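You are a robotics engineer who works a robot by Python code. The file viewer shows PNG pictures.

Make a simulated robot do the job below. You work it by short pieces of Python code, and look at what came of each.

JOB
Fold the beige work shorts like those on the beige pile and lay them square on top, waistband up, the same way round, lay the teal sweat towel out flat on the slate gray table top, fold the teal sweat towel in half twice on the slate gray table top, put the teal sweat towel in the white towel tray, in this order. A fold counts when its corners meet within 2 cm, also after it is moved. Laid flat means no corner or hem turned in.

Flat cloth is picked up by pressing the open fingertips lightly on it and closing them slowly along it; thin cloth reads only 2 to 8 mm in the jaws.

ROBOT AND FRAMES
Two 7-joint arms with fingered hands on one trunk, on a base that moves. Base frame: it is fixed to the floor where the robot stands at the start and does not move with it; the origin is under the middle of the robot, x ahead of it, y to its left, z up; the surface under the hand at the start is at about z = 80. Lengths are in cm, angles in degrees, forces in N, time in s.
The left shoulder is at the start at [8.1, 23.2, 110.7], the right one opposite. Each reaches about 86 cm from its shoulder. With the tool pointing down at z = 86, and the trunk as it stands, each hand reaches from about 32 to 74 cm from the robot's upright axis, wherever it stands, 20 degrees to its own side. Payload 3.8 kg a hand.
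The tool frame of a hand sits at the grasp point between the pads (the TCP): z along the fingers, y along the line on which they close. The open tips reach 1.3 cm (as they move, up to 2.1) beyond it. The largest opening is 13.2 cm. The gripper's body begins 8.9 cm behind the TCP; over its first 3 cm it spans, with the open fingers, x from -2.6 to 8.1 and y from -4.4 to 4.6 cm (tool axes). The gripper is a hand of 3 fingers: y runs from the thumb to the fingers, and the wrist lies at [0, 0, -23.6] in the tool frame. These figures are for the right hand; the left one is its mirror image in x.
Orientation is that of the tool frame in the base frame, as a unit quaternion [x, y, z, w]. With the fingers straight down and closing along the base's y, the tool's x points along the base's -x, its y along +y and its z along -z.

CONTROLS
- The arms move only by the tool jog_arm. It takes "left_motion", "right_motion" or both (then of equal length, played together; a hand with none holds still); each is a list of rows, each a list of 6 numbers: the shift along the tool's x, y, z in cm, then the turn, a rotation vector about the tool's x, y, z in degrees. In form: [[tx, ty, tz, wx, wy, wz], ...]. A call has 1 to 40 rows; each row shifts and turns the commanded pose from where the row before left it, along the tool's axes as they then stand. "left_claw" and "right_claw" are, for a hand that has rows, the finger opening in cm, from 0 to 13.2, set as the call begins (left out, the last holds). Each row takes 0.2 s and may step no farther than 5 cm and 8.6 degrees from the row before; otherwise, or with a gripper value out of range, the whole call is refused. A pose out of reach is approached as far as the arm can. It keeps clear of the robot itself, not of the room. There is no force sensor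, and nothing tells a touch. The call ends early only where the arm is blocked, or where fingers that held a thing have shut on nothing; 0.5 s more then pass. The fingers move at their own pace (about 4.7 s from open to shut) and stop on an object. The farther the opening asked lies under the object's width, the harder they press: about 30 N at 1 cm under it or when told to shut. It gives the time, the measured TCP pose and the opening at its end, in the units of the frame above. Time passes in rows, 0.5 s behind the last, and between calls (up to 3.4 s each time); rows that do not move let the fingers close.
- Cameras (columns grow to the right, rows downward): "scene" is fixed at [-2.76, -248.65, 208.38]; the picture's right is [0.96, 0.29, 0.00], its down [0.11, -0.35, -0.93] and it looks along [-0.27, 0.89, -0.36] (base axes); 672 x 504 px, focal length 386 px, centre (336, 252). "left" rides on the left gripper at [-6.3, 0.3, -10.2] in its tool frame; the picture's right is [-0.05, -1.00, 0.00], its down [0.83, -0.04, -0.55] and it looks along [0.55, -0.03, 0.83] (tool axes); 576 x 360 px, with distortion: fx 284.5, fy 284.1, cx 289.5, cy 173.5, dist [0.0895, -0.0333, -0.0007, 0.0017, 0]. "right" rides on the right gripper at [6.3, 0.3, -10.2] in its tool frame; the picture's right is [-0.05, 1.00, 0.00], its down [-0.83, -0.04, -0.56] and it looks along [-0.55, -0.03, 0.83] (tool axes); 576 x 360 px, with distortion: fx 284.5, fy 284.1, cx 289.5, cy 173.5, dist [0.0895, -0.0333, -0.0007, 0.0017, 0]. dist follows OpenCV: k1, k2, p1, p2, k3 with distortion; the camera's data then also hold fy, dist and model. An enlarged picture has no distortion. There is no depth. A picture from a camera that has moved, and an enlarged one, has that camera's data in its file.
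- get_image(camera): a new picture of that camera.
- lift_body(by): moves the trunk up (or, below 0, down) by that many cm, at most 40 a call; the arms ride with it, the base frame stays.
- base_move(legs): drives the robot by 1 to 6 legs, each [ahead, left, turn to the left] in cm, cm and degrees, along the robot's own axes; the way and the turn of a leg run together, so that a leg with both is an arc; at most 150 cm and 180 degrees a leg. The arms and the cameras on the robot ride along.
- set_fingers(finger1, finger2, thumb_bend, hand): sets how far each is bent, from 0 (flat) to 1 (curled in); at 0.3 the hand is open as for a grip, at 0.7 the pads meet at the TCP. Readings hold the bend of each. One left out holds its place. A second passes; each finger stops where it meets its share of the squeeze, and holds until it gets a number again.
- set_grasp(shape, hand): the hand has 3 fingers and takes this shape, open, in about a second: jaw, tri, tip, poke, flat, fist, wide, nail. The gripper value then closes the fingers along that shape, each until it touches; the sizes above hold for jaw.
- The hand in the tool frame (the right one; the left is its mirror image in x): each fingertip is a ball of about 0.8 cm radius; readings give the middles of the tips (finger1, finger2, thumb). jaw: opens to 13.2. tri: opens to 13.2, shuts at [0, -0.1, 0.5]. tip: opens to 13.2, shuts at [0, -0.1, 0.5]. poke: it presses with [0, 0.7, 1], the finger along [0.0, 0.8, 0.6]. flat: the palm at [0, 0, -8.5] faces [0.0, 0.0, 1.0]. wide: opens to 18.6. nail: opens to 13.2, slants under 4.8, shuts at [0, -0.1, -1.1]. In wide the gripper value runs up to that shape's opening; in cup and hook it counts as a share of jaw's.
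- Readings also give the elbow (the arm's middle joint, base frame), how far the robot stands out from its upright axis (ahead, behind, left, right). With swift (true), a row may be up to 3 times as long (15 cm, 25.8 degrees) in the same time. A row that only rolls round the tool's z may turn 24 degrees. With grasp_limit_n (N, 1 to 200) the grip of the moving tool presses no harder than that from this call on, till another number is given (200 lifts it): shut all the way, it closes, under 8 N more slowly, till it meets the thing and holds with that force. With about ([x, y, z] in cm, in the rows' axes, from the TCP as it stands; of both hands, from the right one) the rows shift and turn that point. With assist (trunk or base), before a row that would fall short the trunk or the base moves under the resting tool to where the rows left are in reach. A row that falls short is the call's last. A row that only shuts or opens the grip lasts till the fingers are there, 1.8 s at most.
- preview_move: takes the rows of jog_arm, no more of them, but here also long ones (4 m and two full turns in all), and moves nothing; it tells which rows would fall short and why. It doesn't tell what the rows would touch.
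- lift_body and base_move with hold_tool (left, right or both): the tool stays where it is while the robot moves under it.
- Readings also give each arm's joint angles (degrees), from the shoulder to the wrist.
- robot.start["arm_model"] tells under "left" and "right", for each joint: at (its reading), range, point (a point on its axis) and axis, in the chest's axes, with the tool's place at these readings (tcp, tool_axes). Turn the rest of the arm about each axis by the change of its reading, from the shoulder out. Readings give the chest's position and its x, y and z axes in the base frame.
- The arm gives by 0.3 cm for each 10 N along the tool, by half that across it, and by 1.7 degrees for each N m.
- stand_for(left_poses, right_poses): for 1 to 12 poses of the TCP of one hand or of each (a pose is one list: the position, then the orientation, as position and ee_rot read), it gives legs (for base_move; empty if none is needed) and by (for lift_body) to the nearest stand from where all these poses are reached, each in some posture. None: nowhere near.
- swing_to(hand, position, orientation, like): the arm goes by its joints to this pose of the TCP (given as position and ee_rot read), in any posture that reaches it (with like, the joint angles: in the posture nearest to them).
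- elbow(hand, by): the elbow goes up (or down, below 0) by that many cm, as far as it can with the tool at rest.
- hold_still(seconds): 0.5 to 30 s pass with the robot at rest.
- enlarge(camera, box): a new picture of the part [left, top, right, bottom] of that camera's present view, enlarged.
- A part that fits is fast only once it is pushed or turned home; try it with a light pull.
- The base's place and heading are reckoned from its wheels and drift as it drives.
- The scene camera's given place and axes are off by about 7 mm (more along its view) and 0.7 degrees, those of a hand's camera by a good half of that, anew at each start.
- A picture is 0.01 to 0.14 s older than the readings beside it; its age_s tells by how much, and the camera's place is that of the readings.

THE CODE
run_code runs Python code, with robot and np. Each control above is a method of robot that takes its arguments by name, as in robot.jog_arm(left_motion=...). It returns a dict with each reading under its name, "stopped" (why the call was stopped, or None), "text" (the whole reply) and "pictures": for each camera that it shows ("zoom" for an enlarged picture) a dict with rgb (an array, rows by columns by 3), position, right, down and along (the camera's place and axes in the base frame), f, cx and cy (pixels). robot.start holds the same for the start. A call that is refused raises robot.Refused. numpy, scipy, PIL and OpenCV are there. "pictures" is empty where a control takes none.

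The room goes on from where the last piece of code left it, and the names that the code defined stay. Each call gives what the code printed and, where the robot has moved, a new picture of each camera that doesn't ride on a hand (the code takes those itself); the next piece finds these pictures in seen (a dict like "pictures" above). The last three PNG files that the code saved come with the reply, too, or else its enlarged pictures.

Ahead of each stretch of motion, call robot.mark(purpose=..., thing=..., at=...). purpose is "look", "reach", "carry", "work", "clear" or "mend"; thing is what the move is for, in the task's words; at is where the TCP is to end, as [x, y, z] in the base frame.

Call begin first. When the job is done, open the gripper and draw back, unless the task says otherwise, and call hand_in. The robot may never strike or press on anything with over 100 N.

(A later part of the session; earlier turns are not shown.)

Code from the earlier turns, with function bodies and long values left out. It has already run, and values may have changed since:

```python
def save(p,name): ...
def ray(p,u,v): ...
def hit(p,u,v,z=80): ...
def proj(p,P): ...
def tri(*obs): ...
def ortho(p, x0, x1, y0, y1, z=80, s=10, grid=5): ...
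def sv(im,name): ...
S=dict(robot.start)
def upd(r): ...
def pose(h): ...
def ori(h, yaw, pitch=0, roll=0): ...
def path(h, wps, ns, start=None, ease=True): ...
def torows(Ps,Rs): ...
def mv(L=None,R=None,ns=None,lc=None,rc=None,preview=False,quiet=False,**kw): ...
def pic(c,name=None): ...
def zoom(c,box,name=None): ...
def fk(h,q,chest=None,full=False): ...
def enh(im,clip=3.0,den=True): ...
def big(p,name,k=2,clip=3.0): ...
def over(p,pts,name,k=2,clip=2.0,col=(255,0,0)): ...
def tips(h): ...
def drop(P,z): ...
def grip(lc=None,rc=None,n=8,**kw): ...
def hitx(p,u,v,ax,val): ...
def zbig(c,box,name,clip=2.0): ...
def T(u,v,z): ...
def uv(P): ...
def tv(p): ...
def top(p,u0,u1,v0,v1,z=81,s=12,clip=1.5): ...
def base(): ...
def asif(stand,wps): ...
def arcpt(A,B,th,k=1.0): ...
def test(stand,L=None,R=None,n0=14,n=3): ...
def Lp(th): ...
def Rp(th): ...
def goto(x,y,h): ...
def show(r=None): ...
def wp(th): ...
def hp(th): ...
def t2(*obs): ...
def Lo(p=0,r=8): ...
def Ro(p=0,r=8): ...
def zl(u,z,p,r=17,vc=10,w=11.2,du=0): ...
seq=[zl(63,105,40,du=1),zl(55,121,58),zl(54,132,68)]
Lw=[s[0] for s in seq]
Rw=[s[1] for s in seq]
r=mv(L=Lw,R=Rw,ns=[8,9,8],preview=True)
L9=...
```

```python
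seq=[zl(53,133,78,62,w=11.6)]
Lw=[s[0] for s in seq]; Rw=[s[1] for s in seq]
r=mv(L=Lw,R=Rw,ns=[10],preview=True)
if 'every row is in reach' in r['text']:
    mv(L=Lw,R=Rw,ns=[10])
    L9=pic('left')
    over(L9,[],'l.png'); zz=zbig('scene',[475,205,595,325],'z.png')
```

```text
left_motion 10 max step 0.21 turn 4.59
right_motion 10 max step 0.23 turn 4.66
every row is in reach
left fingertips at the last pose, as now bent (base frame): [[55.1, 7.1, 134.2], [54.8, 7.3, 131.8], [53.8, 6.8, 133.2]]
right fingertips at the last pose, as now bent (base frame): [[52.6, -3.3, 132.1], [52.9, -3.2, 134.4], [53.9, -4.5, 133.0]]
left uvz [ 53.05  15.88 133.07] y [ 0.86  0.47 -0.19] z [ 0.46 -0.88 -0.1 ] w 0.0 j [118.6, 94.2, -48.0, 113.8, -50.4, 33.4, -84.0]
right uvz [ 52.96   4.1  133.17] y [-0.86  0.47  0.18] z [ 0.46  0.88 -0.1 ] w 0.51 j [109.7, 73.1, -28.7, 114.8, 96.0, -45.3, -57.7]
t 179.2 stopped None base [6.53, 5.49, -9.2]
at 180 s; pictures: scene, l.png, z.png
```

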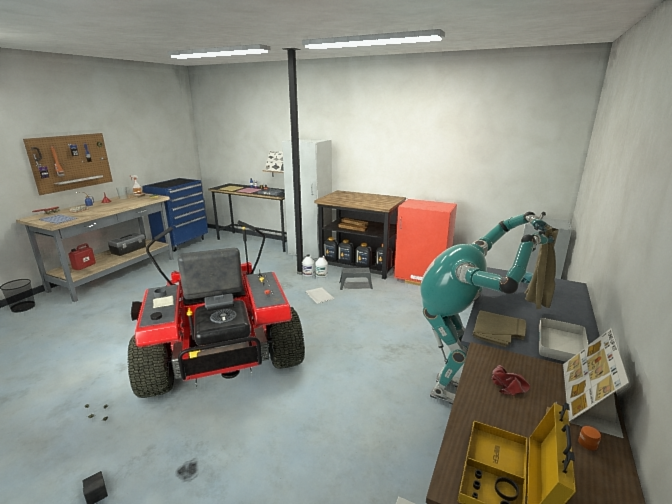

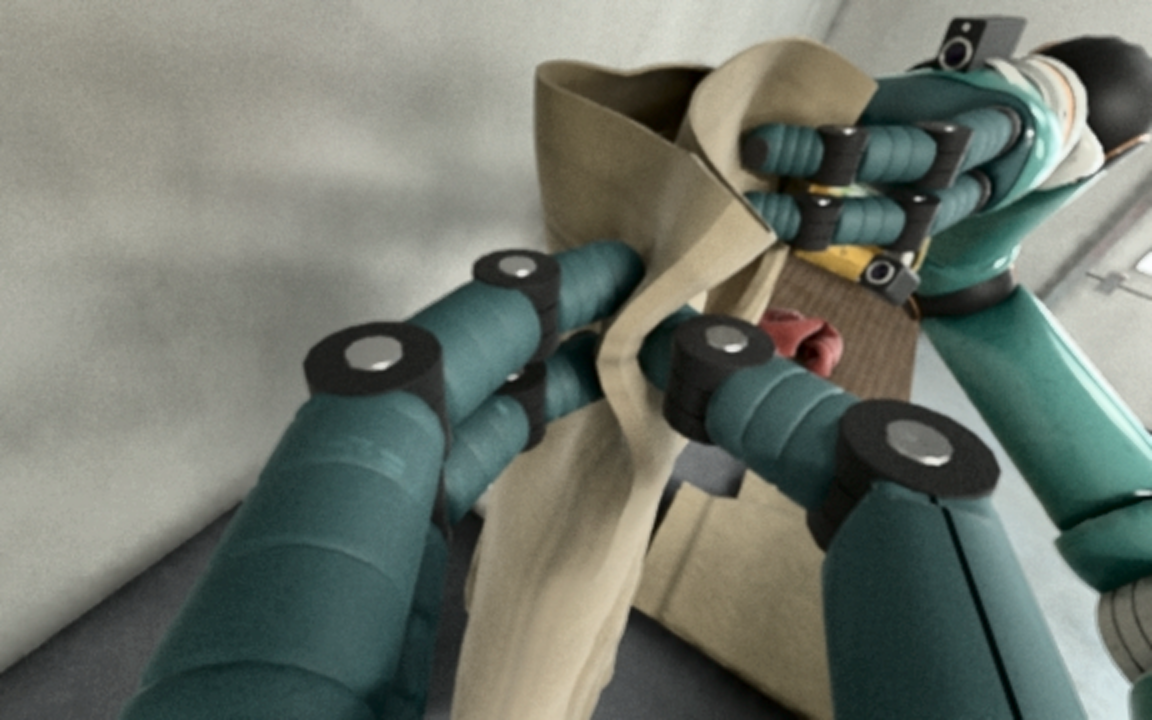

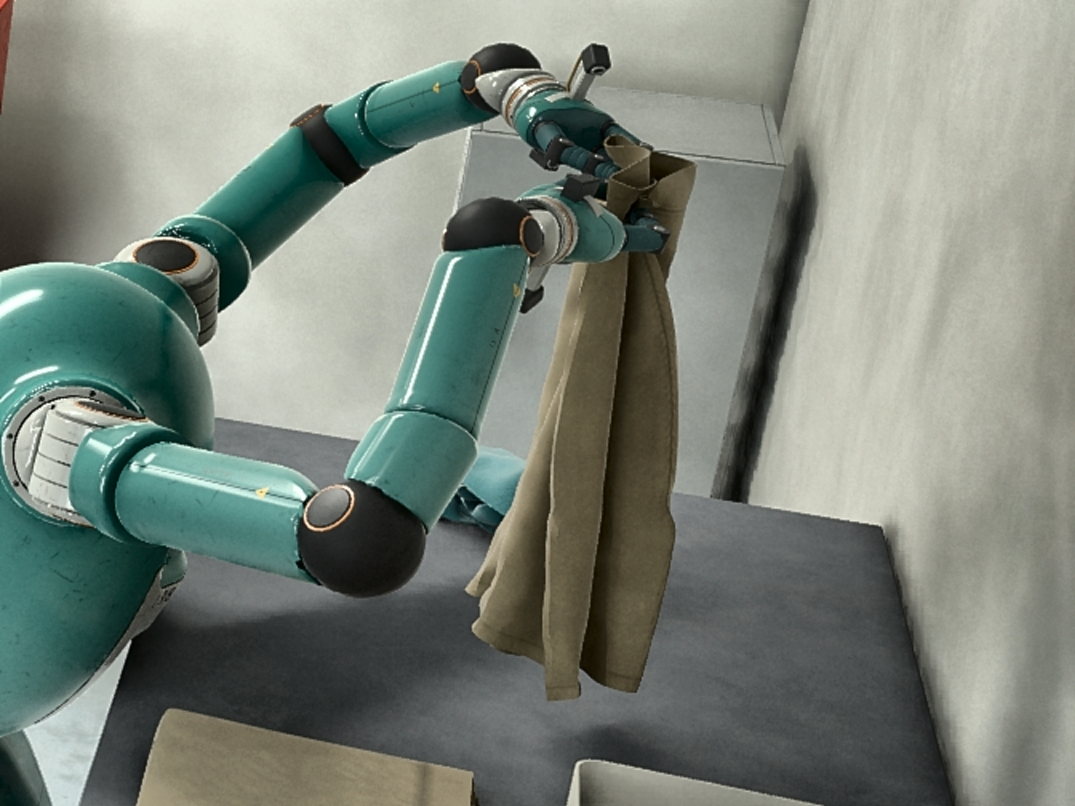

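```python
robot.mark(purpose='carry',thing='beige work shorts',at=list(T(47,-25,132)))
st=T(-24,-18,0); goto(st[0],st[1],-9)
seq=[zl(46,132,76,40,vc=-18.5,w=13)]
Lw=[s[0] for s in seq]; Rw=[s[1] for s in seq]
r=mv(L=Lw,R=Rw,ns=[18],preview=True)
if 'every row is in reach' in r['text']:
    mv(L=Lw,R=Rw,ns=[18]); upd(robot.hold_still(seconds=1.0))
    L9=pic('left')
    over(L9,[],'l.png'); zz=zbig('scene',[460,215,590,355],'z.png')
```

```text
left uvz [ 23.95  -8.2  133.  ] y [ 0.86  0.47 -0.19] z [ 0.46 -0.88 -0.1 ] w 0.0 j [118.7, 94.2, -48.1, 113.9, -50.5, 33.4, -83.8]
right uvz [ 23.92 -19.99 133.08] y [-0.86  0.47  0.18] z [ 0.46  0.88 -0.1 ] w 0.51 j [109.7, 73.2, -28.8, 114.8, 95.9, -45.4, -57.6]
t 182.6 stopped None base [-26.4, -13.8, -9.0]
left_motion 18 max step 1.65 turn 1.20
right_motion 18 max step 1.67 turn 1.23
every row is in reach
left fingertips at the last pose, as now bent (base frame): [[43.9, -19.4, 133.2], [43.5, -19.2, 130.8], [42.8, -20.1, 132.2]]
right fingertips at the last pose, as now bent (base frame): [[41.3, -31.0, 130.9], [41.8, -31.0, 133.3], [42.1, -32.6, 131.9]]
left uvz [ 45.75 -12.59 132.02] y [ 0.63  0.76 -0.16] z [ 0.73 -0.65 -0.18] w 0.0 j [131.1, 65.0, -66.8, 80.5, -86.2, 36.6, -66.8]
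right uvz [ 45.76 -24.72 131.99] y [-0.63  0.77  0.15] z [ 0.74  0.64 -0.18] w 0.48 j [117.5, 59.6, -41.7, 80.6, 81.2, -50.2, -68.9]
t 186.6 stopped None base [-26.44, -13.83, -9.0]
at 188 s; pictures: scene, l.png, z.png
```

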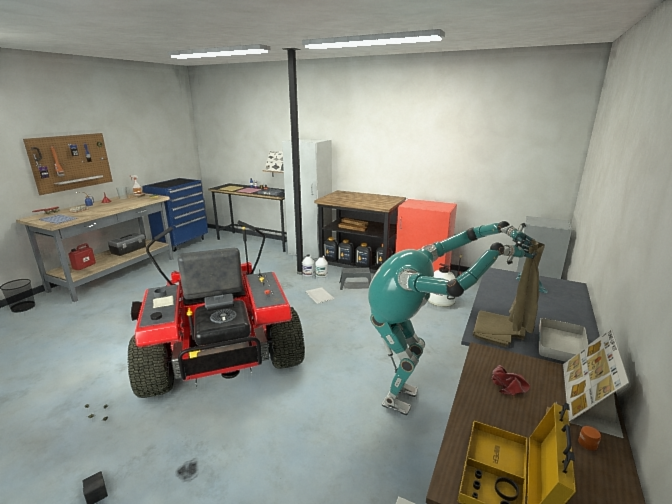

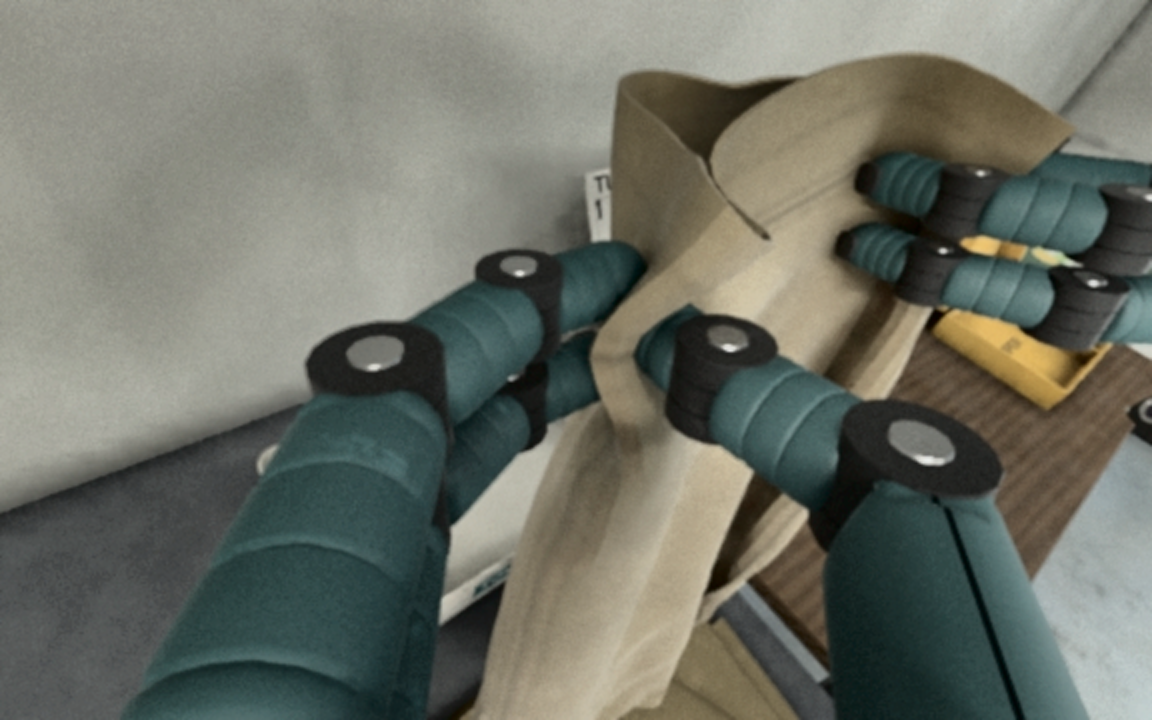

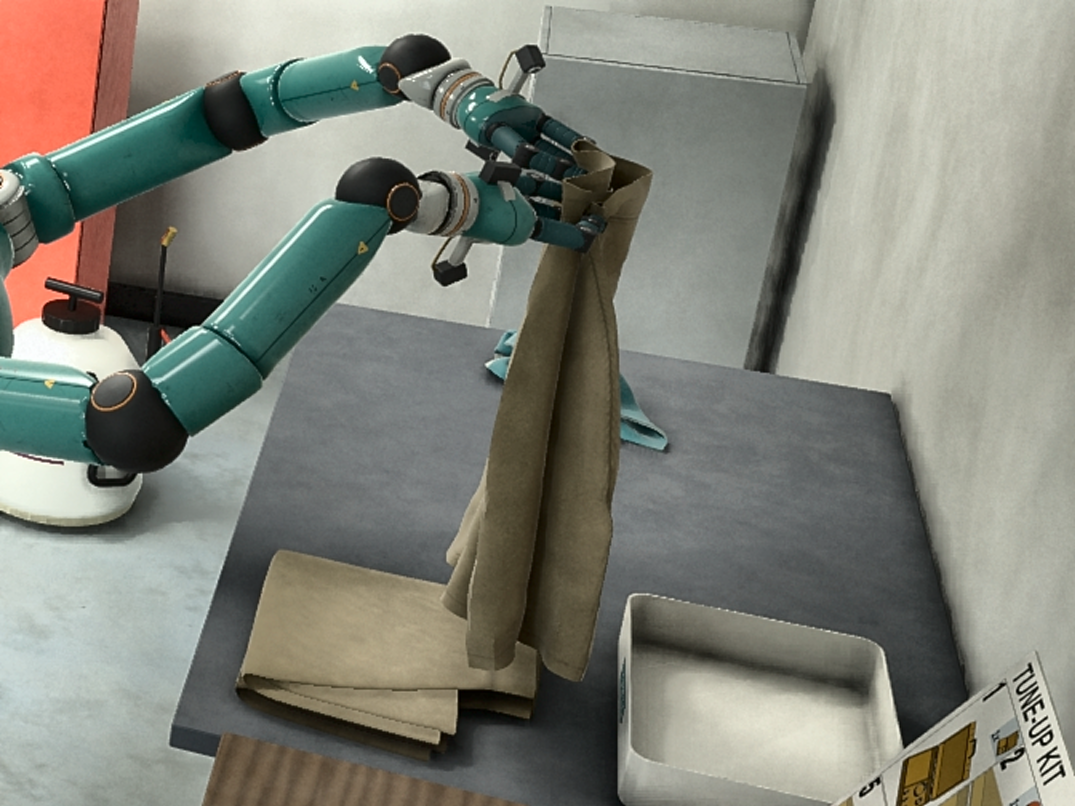

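```python
seq=[zl(52,131,76,42,vc=-18.5,w=12.2),zl(46,123,72,42,vc=-18.5,w=12.2),zl(32,113,62,42,vc=-18.5,w=12.2),zl(19,105,50,42,vc=-18.5,w=12.2)]
Lw=[s[0] for s in seq]; Rw=[s[1] for s in seq]
ns=[7,7,10,10]
r=mv(L=Lw,R=Rw,ns=ns,preview=True)
if 'every row is in reach' in r['text']:
    robot.mark(purpose='carry',thing='beige work shorts onto the beige pile',at=list(Rw[-1][0]))
    mv(L=Lw,R=Rw,ns=ns)
    L9=pic('left'); R9=pic('right')
    over(L9,[],'l.png');over(R9,[],'r.png'); zz=zbig('scene',[455,265,555,355],'z.png')
```

```text
left_motion 34 max step 1.88 turn 1.20
right_motion 34 max step 1.88 turn 1.20
left hand would fall short: row 32, 33 (row 32: joint 4 at its end (1 is at the shoulder); short by 0.9 cm and 0.0 degrees; another posture of the arm reaches the last pose; with assist the robot looks for a place from which the rows are in reach)
right hand would fall short: row 32, 33 (row 32: joint 4 at its end (1 is at the shoulder); short by 1.2 cm and 1.0 degrees; another posture of the arm reaches the last pose; with assist the robot looks for a place from which the rows are in reach)
left fingertips at the last pose, as now bent (base frame): [[17.8, -15.3, 105.8], [16.5, -14.9, 103.9], [16.5, -15.8, 105.3]]
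right fingertips at the last pose, as now bent (base frame): [[14.4, -26.4, 104.3], [15.8, -26.3, 106.2], [15.5, -28.0, 104.6]]
at 189 s; pictures: scene
```

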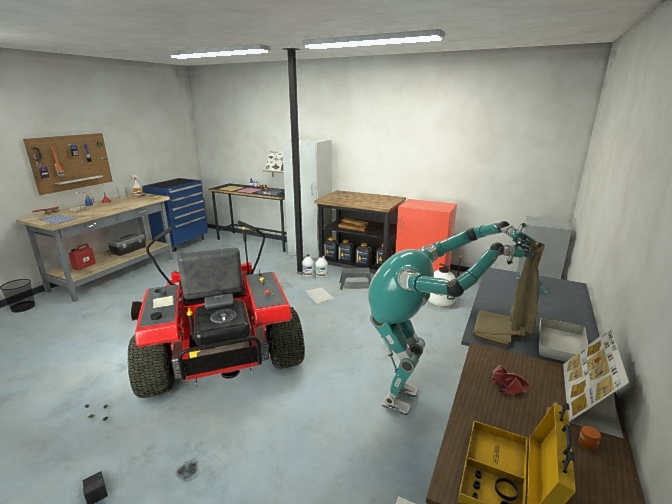

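```python
seq=[zl(52,131,76,42,vc=-18.5,w=12.2),zl(46,123,72,42,vc=-18.5,w=12.2),zl(34,114,64,42,vc=-18.5,w=12.2),zl(23,107,58,45,vc=-18.5,w=12.2)]
Lw=[s[0] for s in seq]; Rw=[s[1] for s in seq]
ns=[7,7,9,9]
r=mv(L=Lw,R=Rw,ns=ns,preview=True)
if 'every row is in reach' in r['text']:
    robot.mark(purpose='carry',thing='beige work shorts onto the beige pile',at=list(Rw[-1][0]))
    mv(L=Lw,R=Rw,ns=ns)
    L9=pic('left'); R9=pic('right')
    over(L9,[],'l.png');over(R9,[],'r.png'); zz=zbig('scene',[455,265,555,355],'z.png')
```

```text
left_motion 32 max step 1.83 turn 0.89
right_motion 32 max step 1.83 turn 0.89
every row is in reach
left fingertips at the last pose, as now bent (base frame): [[21.7, -15.9, 107.9], [20.6, -15.5, 105.8], [20.3, -16.4, 107.3]]
right fingertips at the last pose, as now bent (base frame): [[18.4, -27.1, 106.2], [19.6, -27.0, 108.3], [19.6, -28.6, 106.7]]
left uvz [ 23.11 -12.23 107.04] y [ 0.6   0.71 -0.37] z [ 0.6  -0.7  -0.37] w 0.0 j [109.5, 90.9, -67.7, 143.5, -128.0, 33.4, -5.5]
right uvz [ 23.02 -24.56 107.18] y [-0.6   0.71  0.38] z [ 0.6   0.7  -0.37] w 0.45 j [82.4, 85.9, -35.5, 142.6, 62.0, -41.9, -18.4]
t 195.8 stopped None base [-26.44, -13.83, -9.0]
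at 197 s; pictures: scene, l.png, r.png, z.png
```

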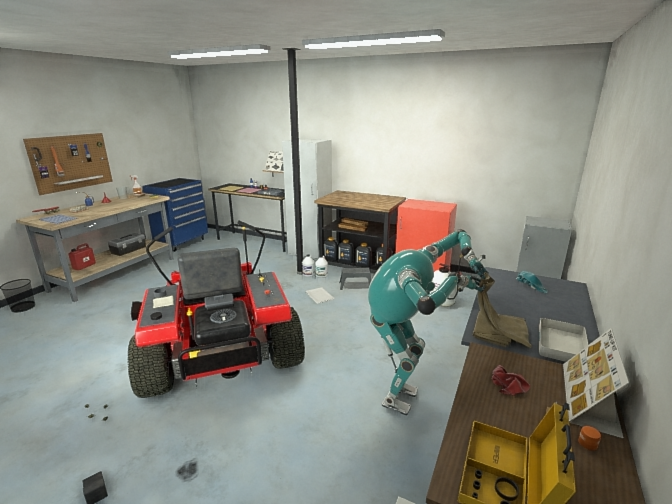

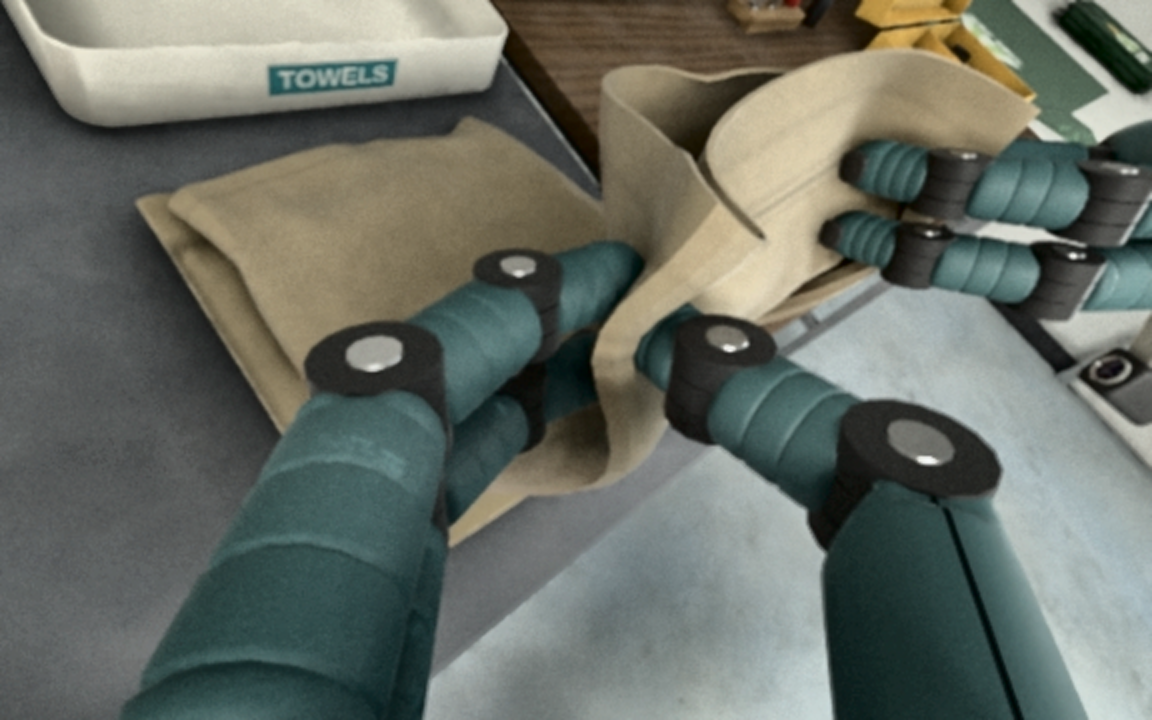

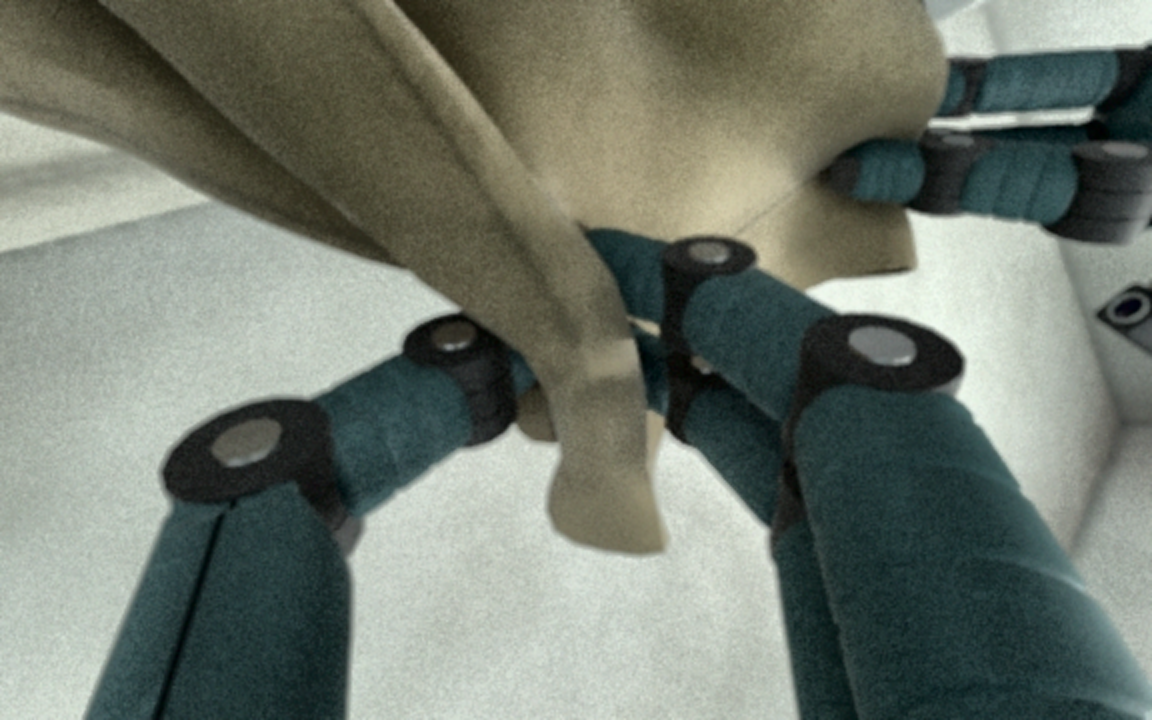

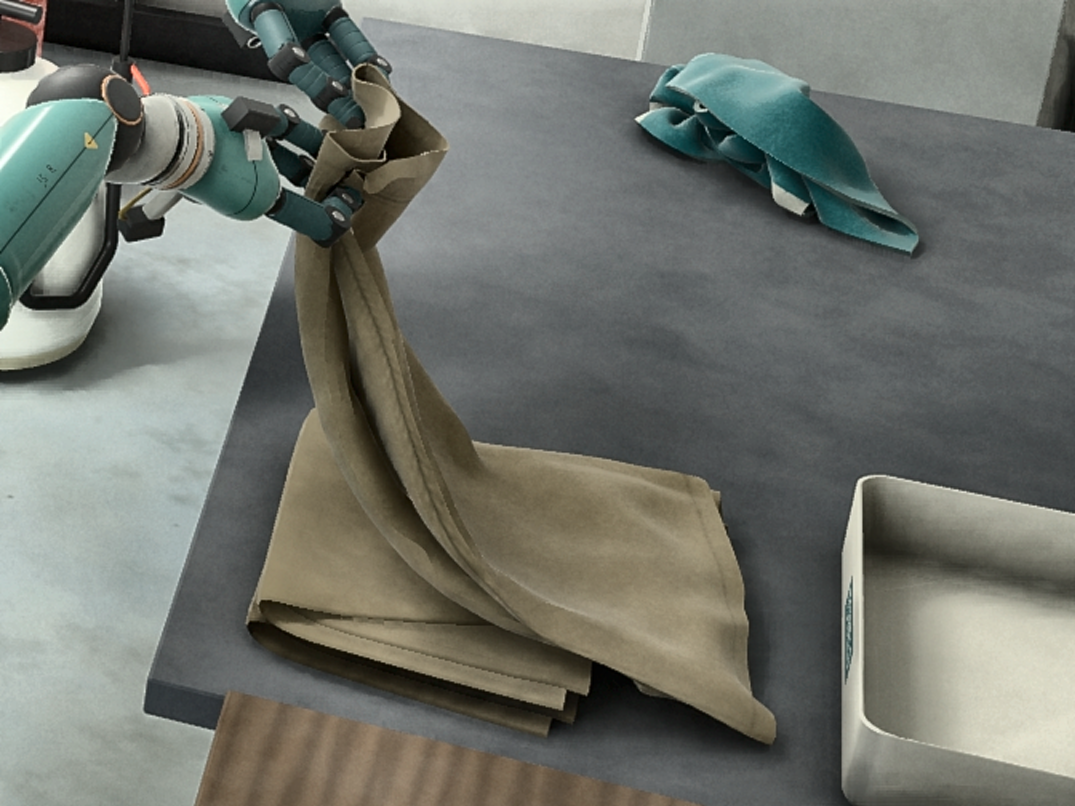

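```python
z1=zbig('scene',[490,315,535,349],'z1.png',3); z2=zbig('left',[50,50,250,220],'z2.png',2)
sv(top(L9,15,62,-48,-2,z=84,s=18),'o1.png')
```

```text
at 197 s; pictures: z1.png, z2.png, o1.png
```

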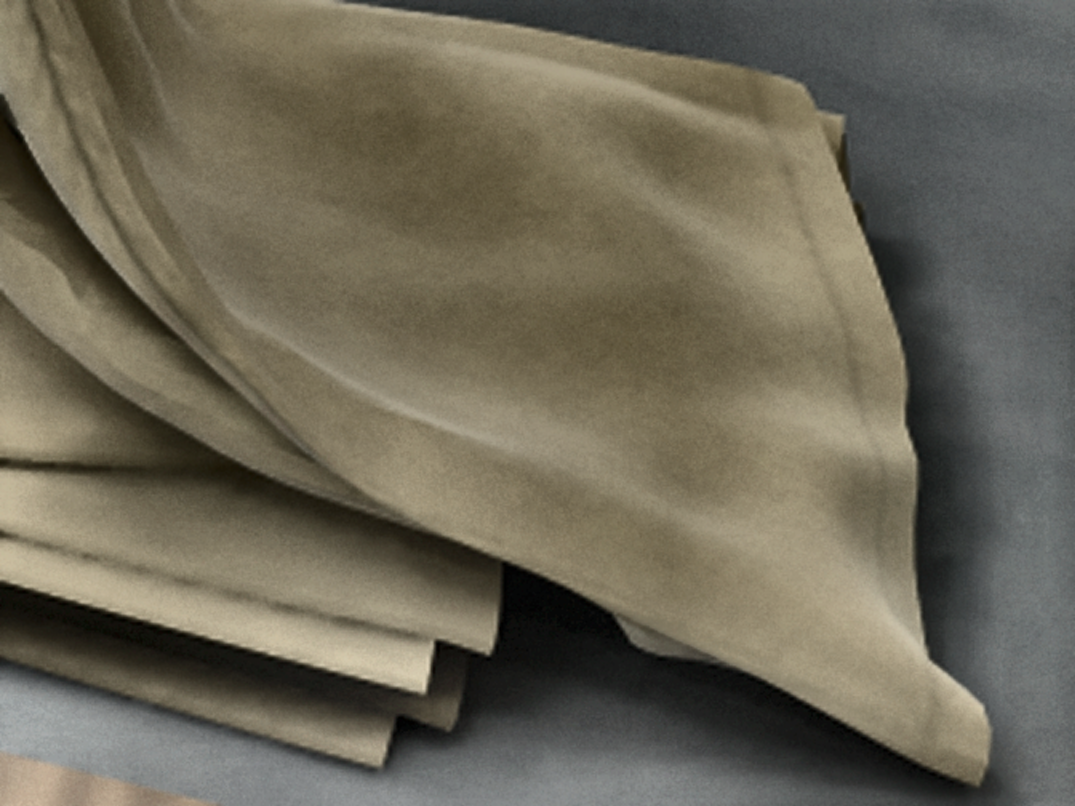

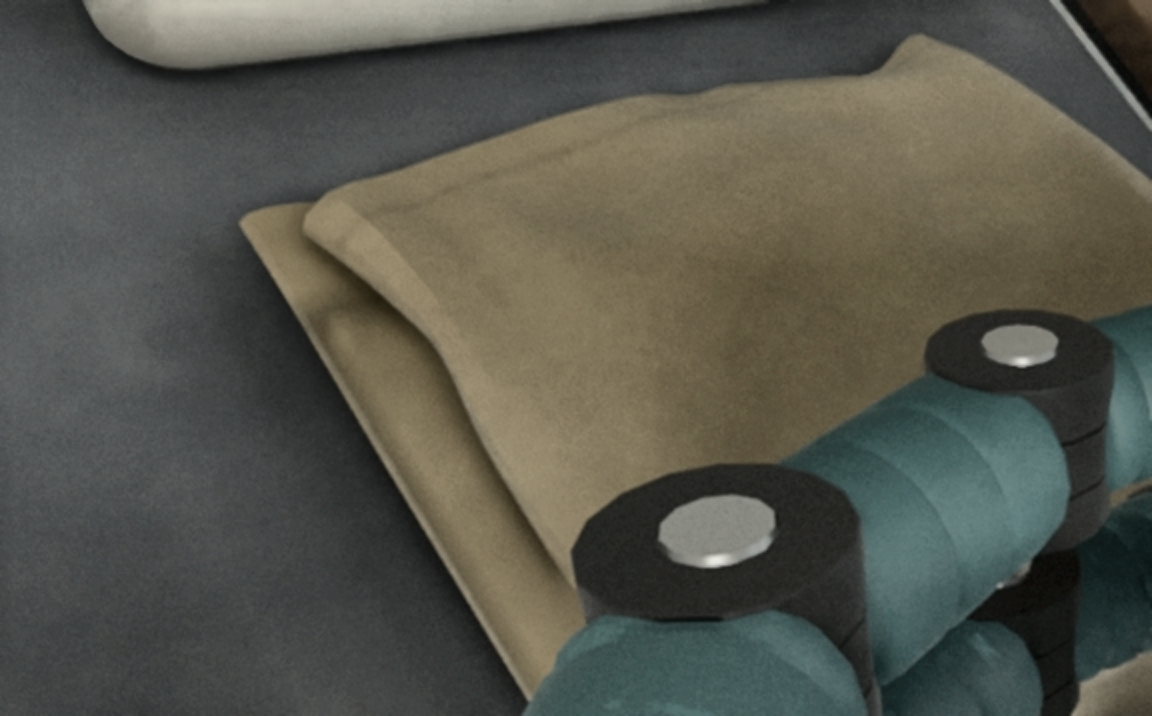

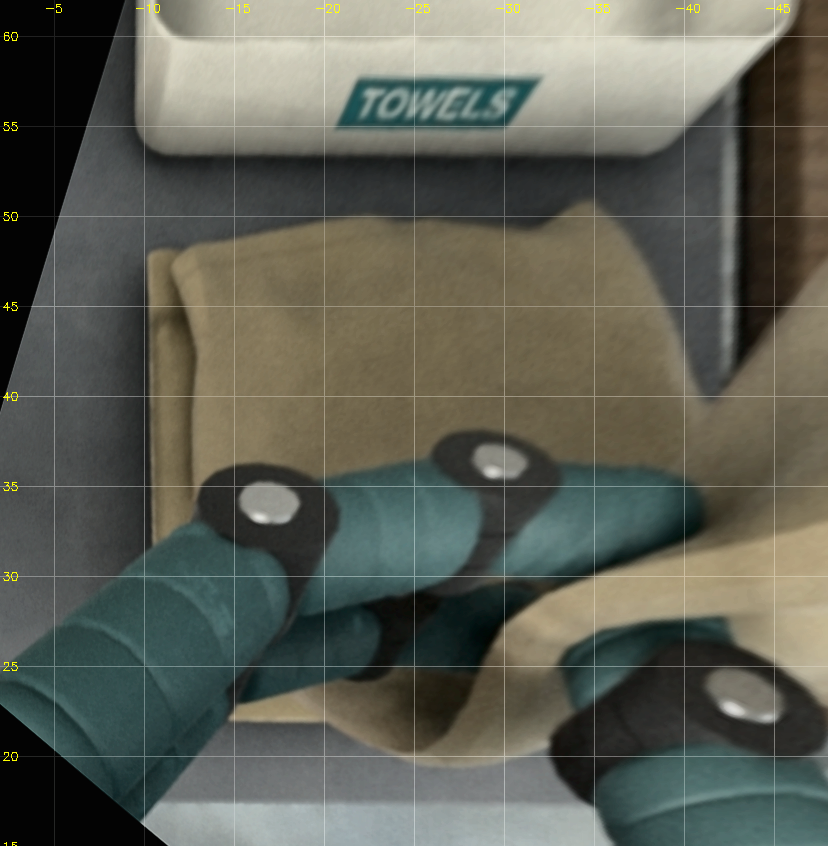

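```python
robot.mark(purpose='mend',thing='beige work shorts',at=list(T(26,-24,133)))
seq=[zl(32,118,64,42,vc=-18.5,w=12),zl(33,128,70,40,vc=-17,w=12),zl(22,134,72,36,vc=-15,w=12)]
Lw=[s[0] for s in seq]; Rw=[s[1] for s in seq]
ns=[8,6,8]
r=mv(L=Lw,R=Rw,ns=ns,preview=True)
if 'every row is in reach' in r['text']:
    mv(L=Lw,R=Rw,ns=ns)
    st=T(-35,14,0); goto(st[0],st[1],-9)
    zz=zbig('scene',[420,190,580,350],'z.png')
```

```text
left_motion 22 max step 2.15 turn 1.05
right_motion 22 max step 2.14 turn 1.05
every row is in reach
left fingertips at the last pose, as now bent (base frame): [[21.1, -12.4, 135.0], [20.5, -12.1, 132.7], [20.0, -13.1, 134.1]]
right fingertips at the last pose, as now bent (base frame): [[18.4, -23.5, 132.8], [19.1, -23.4, 135.2], [19.2, -25.2, 133.8]]
left uvz [ 22.13  -8.98 134.03] y [ 0.56  0.81 -0.19] z [ 0.77 -0.59 -0.25] w 0.0 j [143.3, 88.4, -57.5, 121.6, -89.4, 58.4, -31.1]
right uvz [ 22.01 -21.07 133.88] y [-0.56  0.81  0.18] z [ 0.77  0.59 -0.25] w 0.45 j [130.2, 69.2, -36.9, 120.4, 76.8, -76.0, -24.1]
t 202.2 stopped None base [-26.44, -13.83, -9.0]
left uvz [ 11.14  22.61 133.95] y [ 0.56  0.81 -0.19] z [ 0.77 -0.59 -0.25] w 0.0 j [145.5, 88.9, -60.2, 121.5, -88.8, 57.2, -31.5]
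right uvz [ 11.03  10.53 133.89] y [-0.56  0.81  0.18] z [ 0.77  0.59 -0.25] w 0.45 j [130.4, 69.1, -36.9, 120.2, 76.9, -76.1, -24.1]
t 205.7 stopped None base [-32.56, 18.92, -8.8]
at 206 s; pictures: scene, z.png
```

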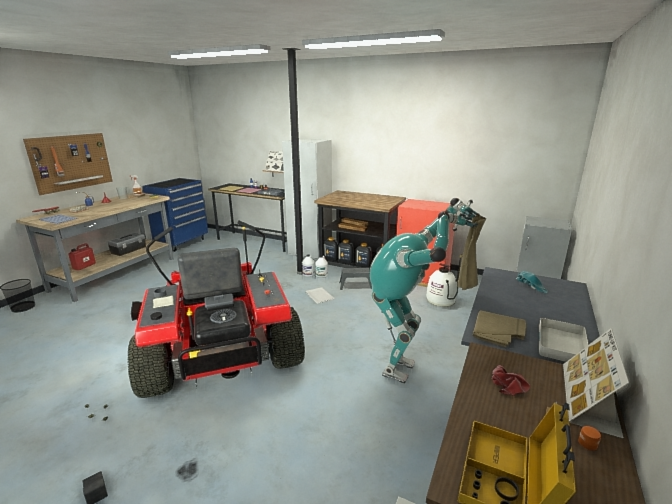

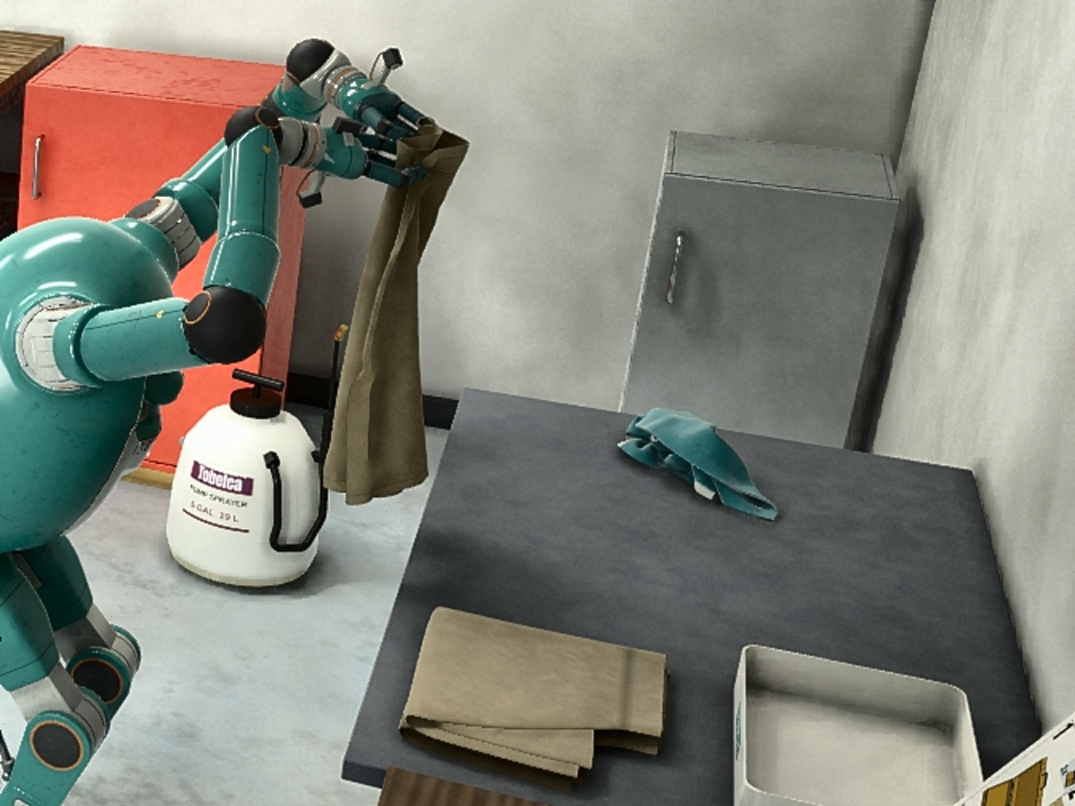

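```python
seq=[zl(9.5,118,60,36,vc=17,w=12),zl(17,97,35,38,vc=18,w=12),zl(27,88,15,40,vc=18,w=12),zl(37,85.5,8,40,vc=18,w=12)]
Lw=[s[0] for s in seq]; Rw=[s[1] for s in seq]
ns=[9,11,7,7]
r=mv(L=Lw,R=Rw,ns=ns,preview=True)
if 'every row is in reach' in r['text']:
    robot.mark(purpose='mend',thing='beige work shorts',at=list(T(67,12,85.5)))
    mv(L=Lw,R=Rw,ns=ns)
    zz=zbig('scene',[440,250,560,350],'z1.png')
    upd(robot.base_move(legs=[[31,0,0]])); show()
    zz=zbig('scene',[460,260,580,350],'z.png'); L9=pic('left'); over(L9,[],'l.png')
```

```text
left_motion 34 max step 2.17 turn 2.87
right_motion 34 max step 2.18 turn 2.87
every row is in reach
left fingertips at the last pose, as now bent (base frame): [[41.3, 17.5, 85.5], [39.0, 18.1, 85.0], [39.9, 16.9, 85.9]]
right fingertips at the last pose, as now bent (base frame): [[37.3, 7.1, 85.3], [39.7, 7.0, 85.7], [38.4, 5.5, 84.7]]
left uvz [36.86 23.86 85.48] y [ 0.1   0.76 -0.64] z [ 0.1  -0.65 -0.75] w 0.0 j [104.4, 38.7, -73.3, 30.6, -51.2, 71.0, -88.0]
right uvz [36.77 12.23 85.49] y [-0.09  0.77  0.63] z [ 0.11  0.64 -0.76] w 0.48 j [102.2, 28.2, -51.4, 29.8, 103.4, -71.6, -78.1]
t 216.3 stopped None base [-32.56, 18.95, -8.8]
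left uvz [66.78 23.75 85.38] y [ 0.09  0.76 -0.64] z [ 0.1  -0.65 -0.76] w 0.0 j [104.5, 38.6, -73.3, 30.6, -51.2, 70.9, -88.0]
right uvz [66.79 12.11 85.49] y [-0.09  0.77  0.63] z [ 0.11  0.64 -0.76] w 0.48 j [102.3, 28.2, -51.4, 29.7, 103.3, -71.4, -78.0]
t 219.2 stopped None base [-3.03, 14.23, -8.7]
at 219 s; pictures: scene, z1.png, z.png, l.png
```

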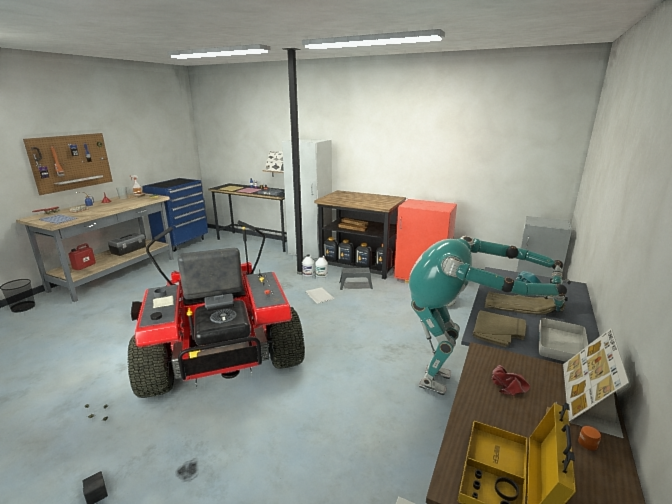

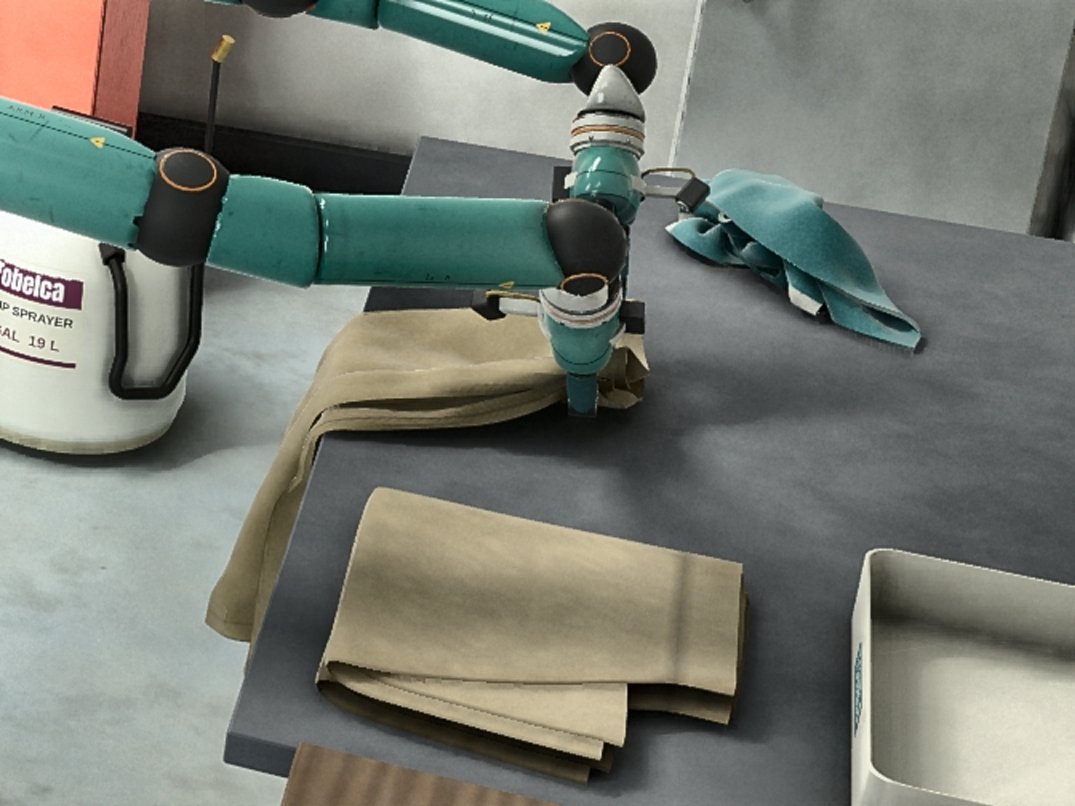

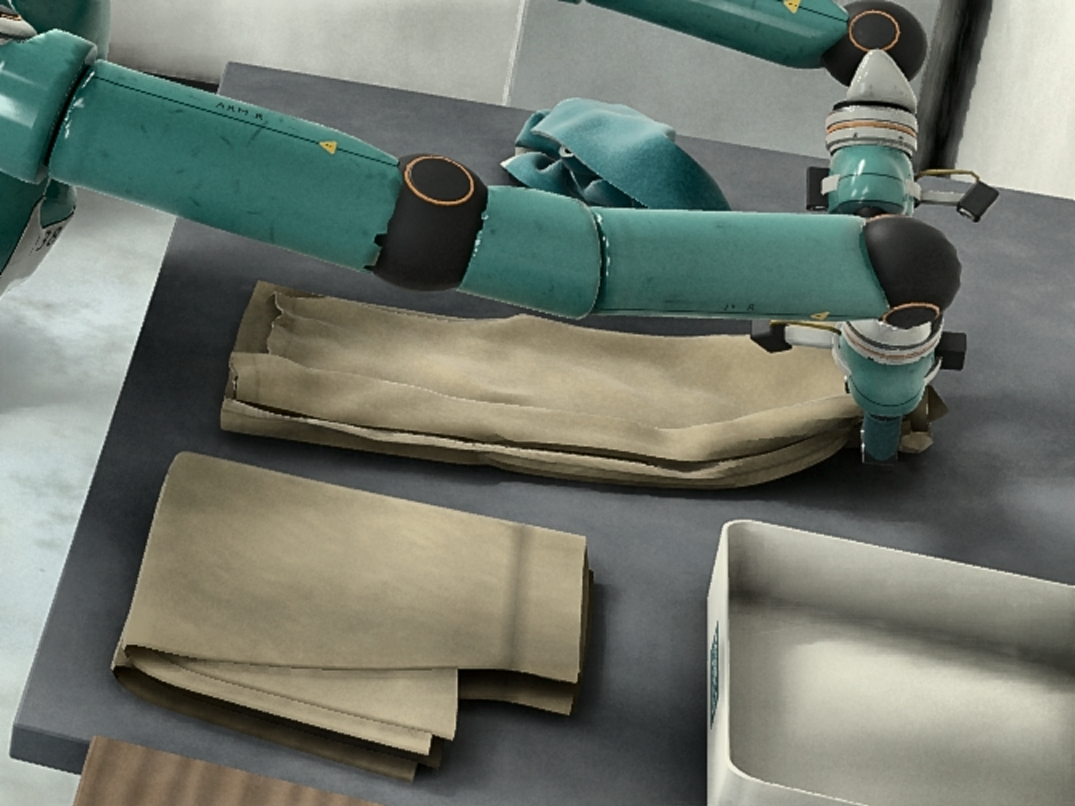

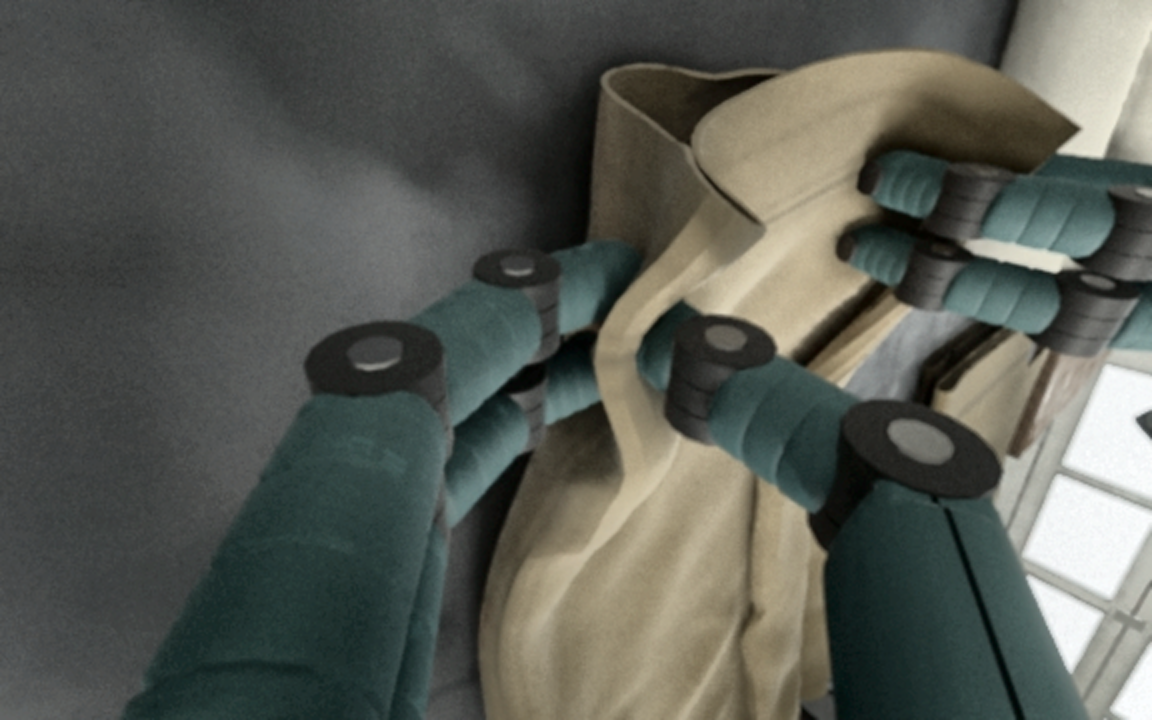

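```python
robot.mark(purpose='clear',thing='beige work shorts',at=list(T(50,0,108)))
seq=[zl(66.8,83.8,8,22,vc=18,w=16.5),zl(66.8,82.9,8,14,vc=18,w=22),zl(66.8,83.2,8,14,vc=18,w=26),zl(65,92,8,14,vc=18,w=27)]
Lw=[s[0] for s in seq]; Rw=[s[1] for s in seq]
ns=[9,5,3,4]
r=mv(L=Lw,R=Rw,ns=ns,preview=True)
if 'every row is in reach' in r['text']:
    mv(L=Lw,R=Rw,ns=ns,lc=5,rc=5)
    Lw=[(T(47,30,106),ori('left',-99,-8,0))]; Rw=[(T(47,0,106),ori('right',81,-8,0))]
    mv(L=Lw,R=Rw,ns=[16],lc=13.2,rc=13.2)
    L9=pic('left'); R9=pic('right')
    sv(np.hstack([top(R9,15,80,-10,35,z=82,s=13),top(L9,15,80,-10,35,z=82,s=13)]),'o1.png'); over(R9,[],'r.png'); zz=zbig('scene',[470,268,580,340],'z.png')
```

```text
left_motion 21 max step 2.99 turn 2.03
right_motion 21 max step 2.98 turn 1.98
every row is in reach
left fingertips at the last pose, as now bent (base frame): [[70.2, 20.8, 91.9], [67.9, 21.4, 91.5], [68.8, 19.9, 92.0]]
right fingertips at the last pose, as now bent (base frame): [[63.8, -4.6, 91.5], [66.2, -4.7, 91.8], [64.8, -6.4, 91.6]]
left uvz [64.94 31.49 92.04] y [ 0.03  0.97 -0.24] z [ 0.14 -0.24 -0.96] w 5.06 j [118.1, 50.2, -86.8, 50.7, -67.4, 76.0, -66.6]
right uvz [64.97  4.53 92.01] y [-0.03  0.97  0.24] z [ 0.13  0.24 -0.96] w 4.99 j [112.0, 38.2, -63.8, 46.9, 91.5, -84.4, -58.0]
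t 223.9 stopped None base [-2.99, 14.22, -8.7]
left uvz [ 47.03  30.11 106.05] y [-1.    0.01  0.  ] z [-0.    0.14 -0.99] w 13.15 j [147.8, 59.3, -102.1, 87.4, -61.4, 95.9, 52.8]
right uvz [ 46.93   0.01 105.98] y [-1.    0.01  0.  ] z [-0.   -0.13 -0.99] w 13.18 j [136.3, 56.3, -83.1, 86.0, 110.8, -104.7, -120.0]
t 227.6 stopped None base [-2.99, 14.22, -8.7]
at 228 s; pictures: scene, o1.png, r.png, z.png
```

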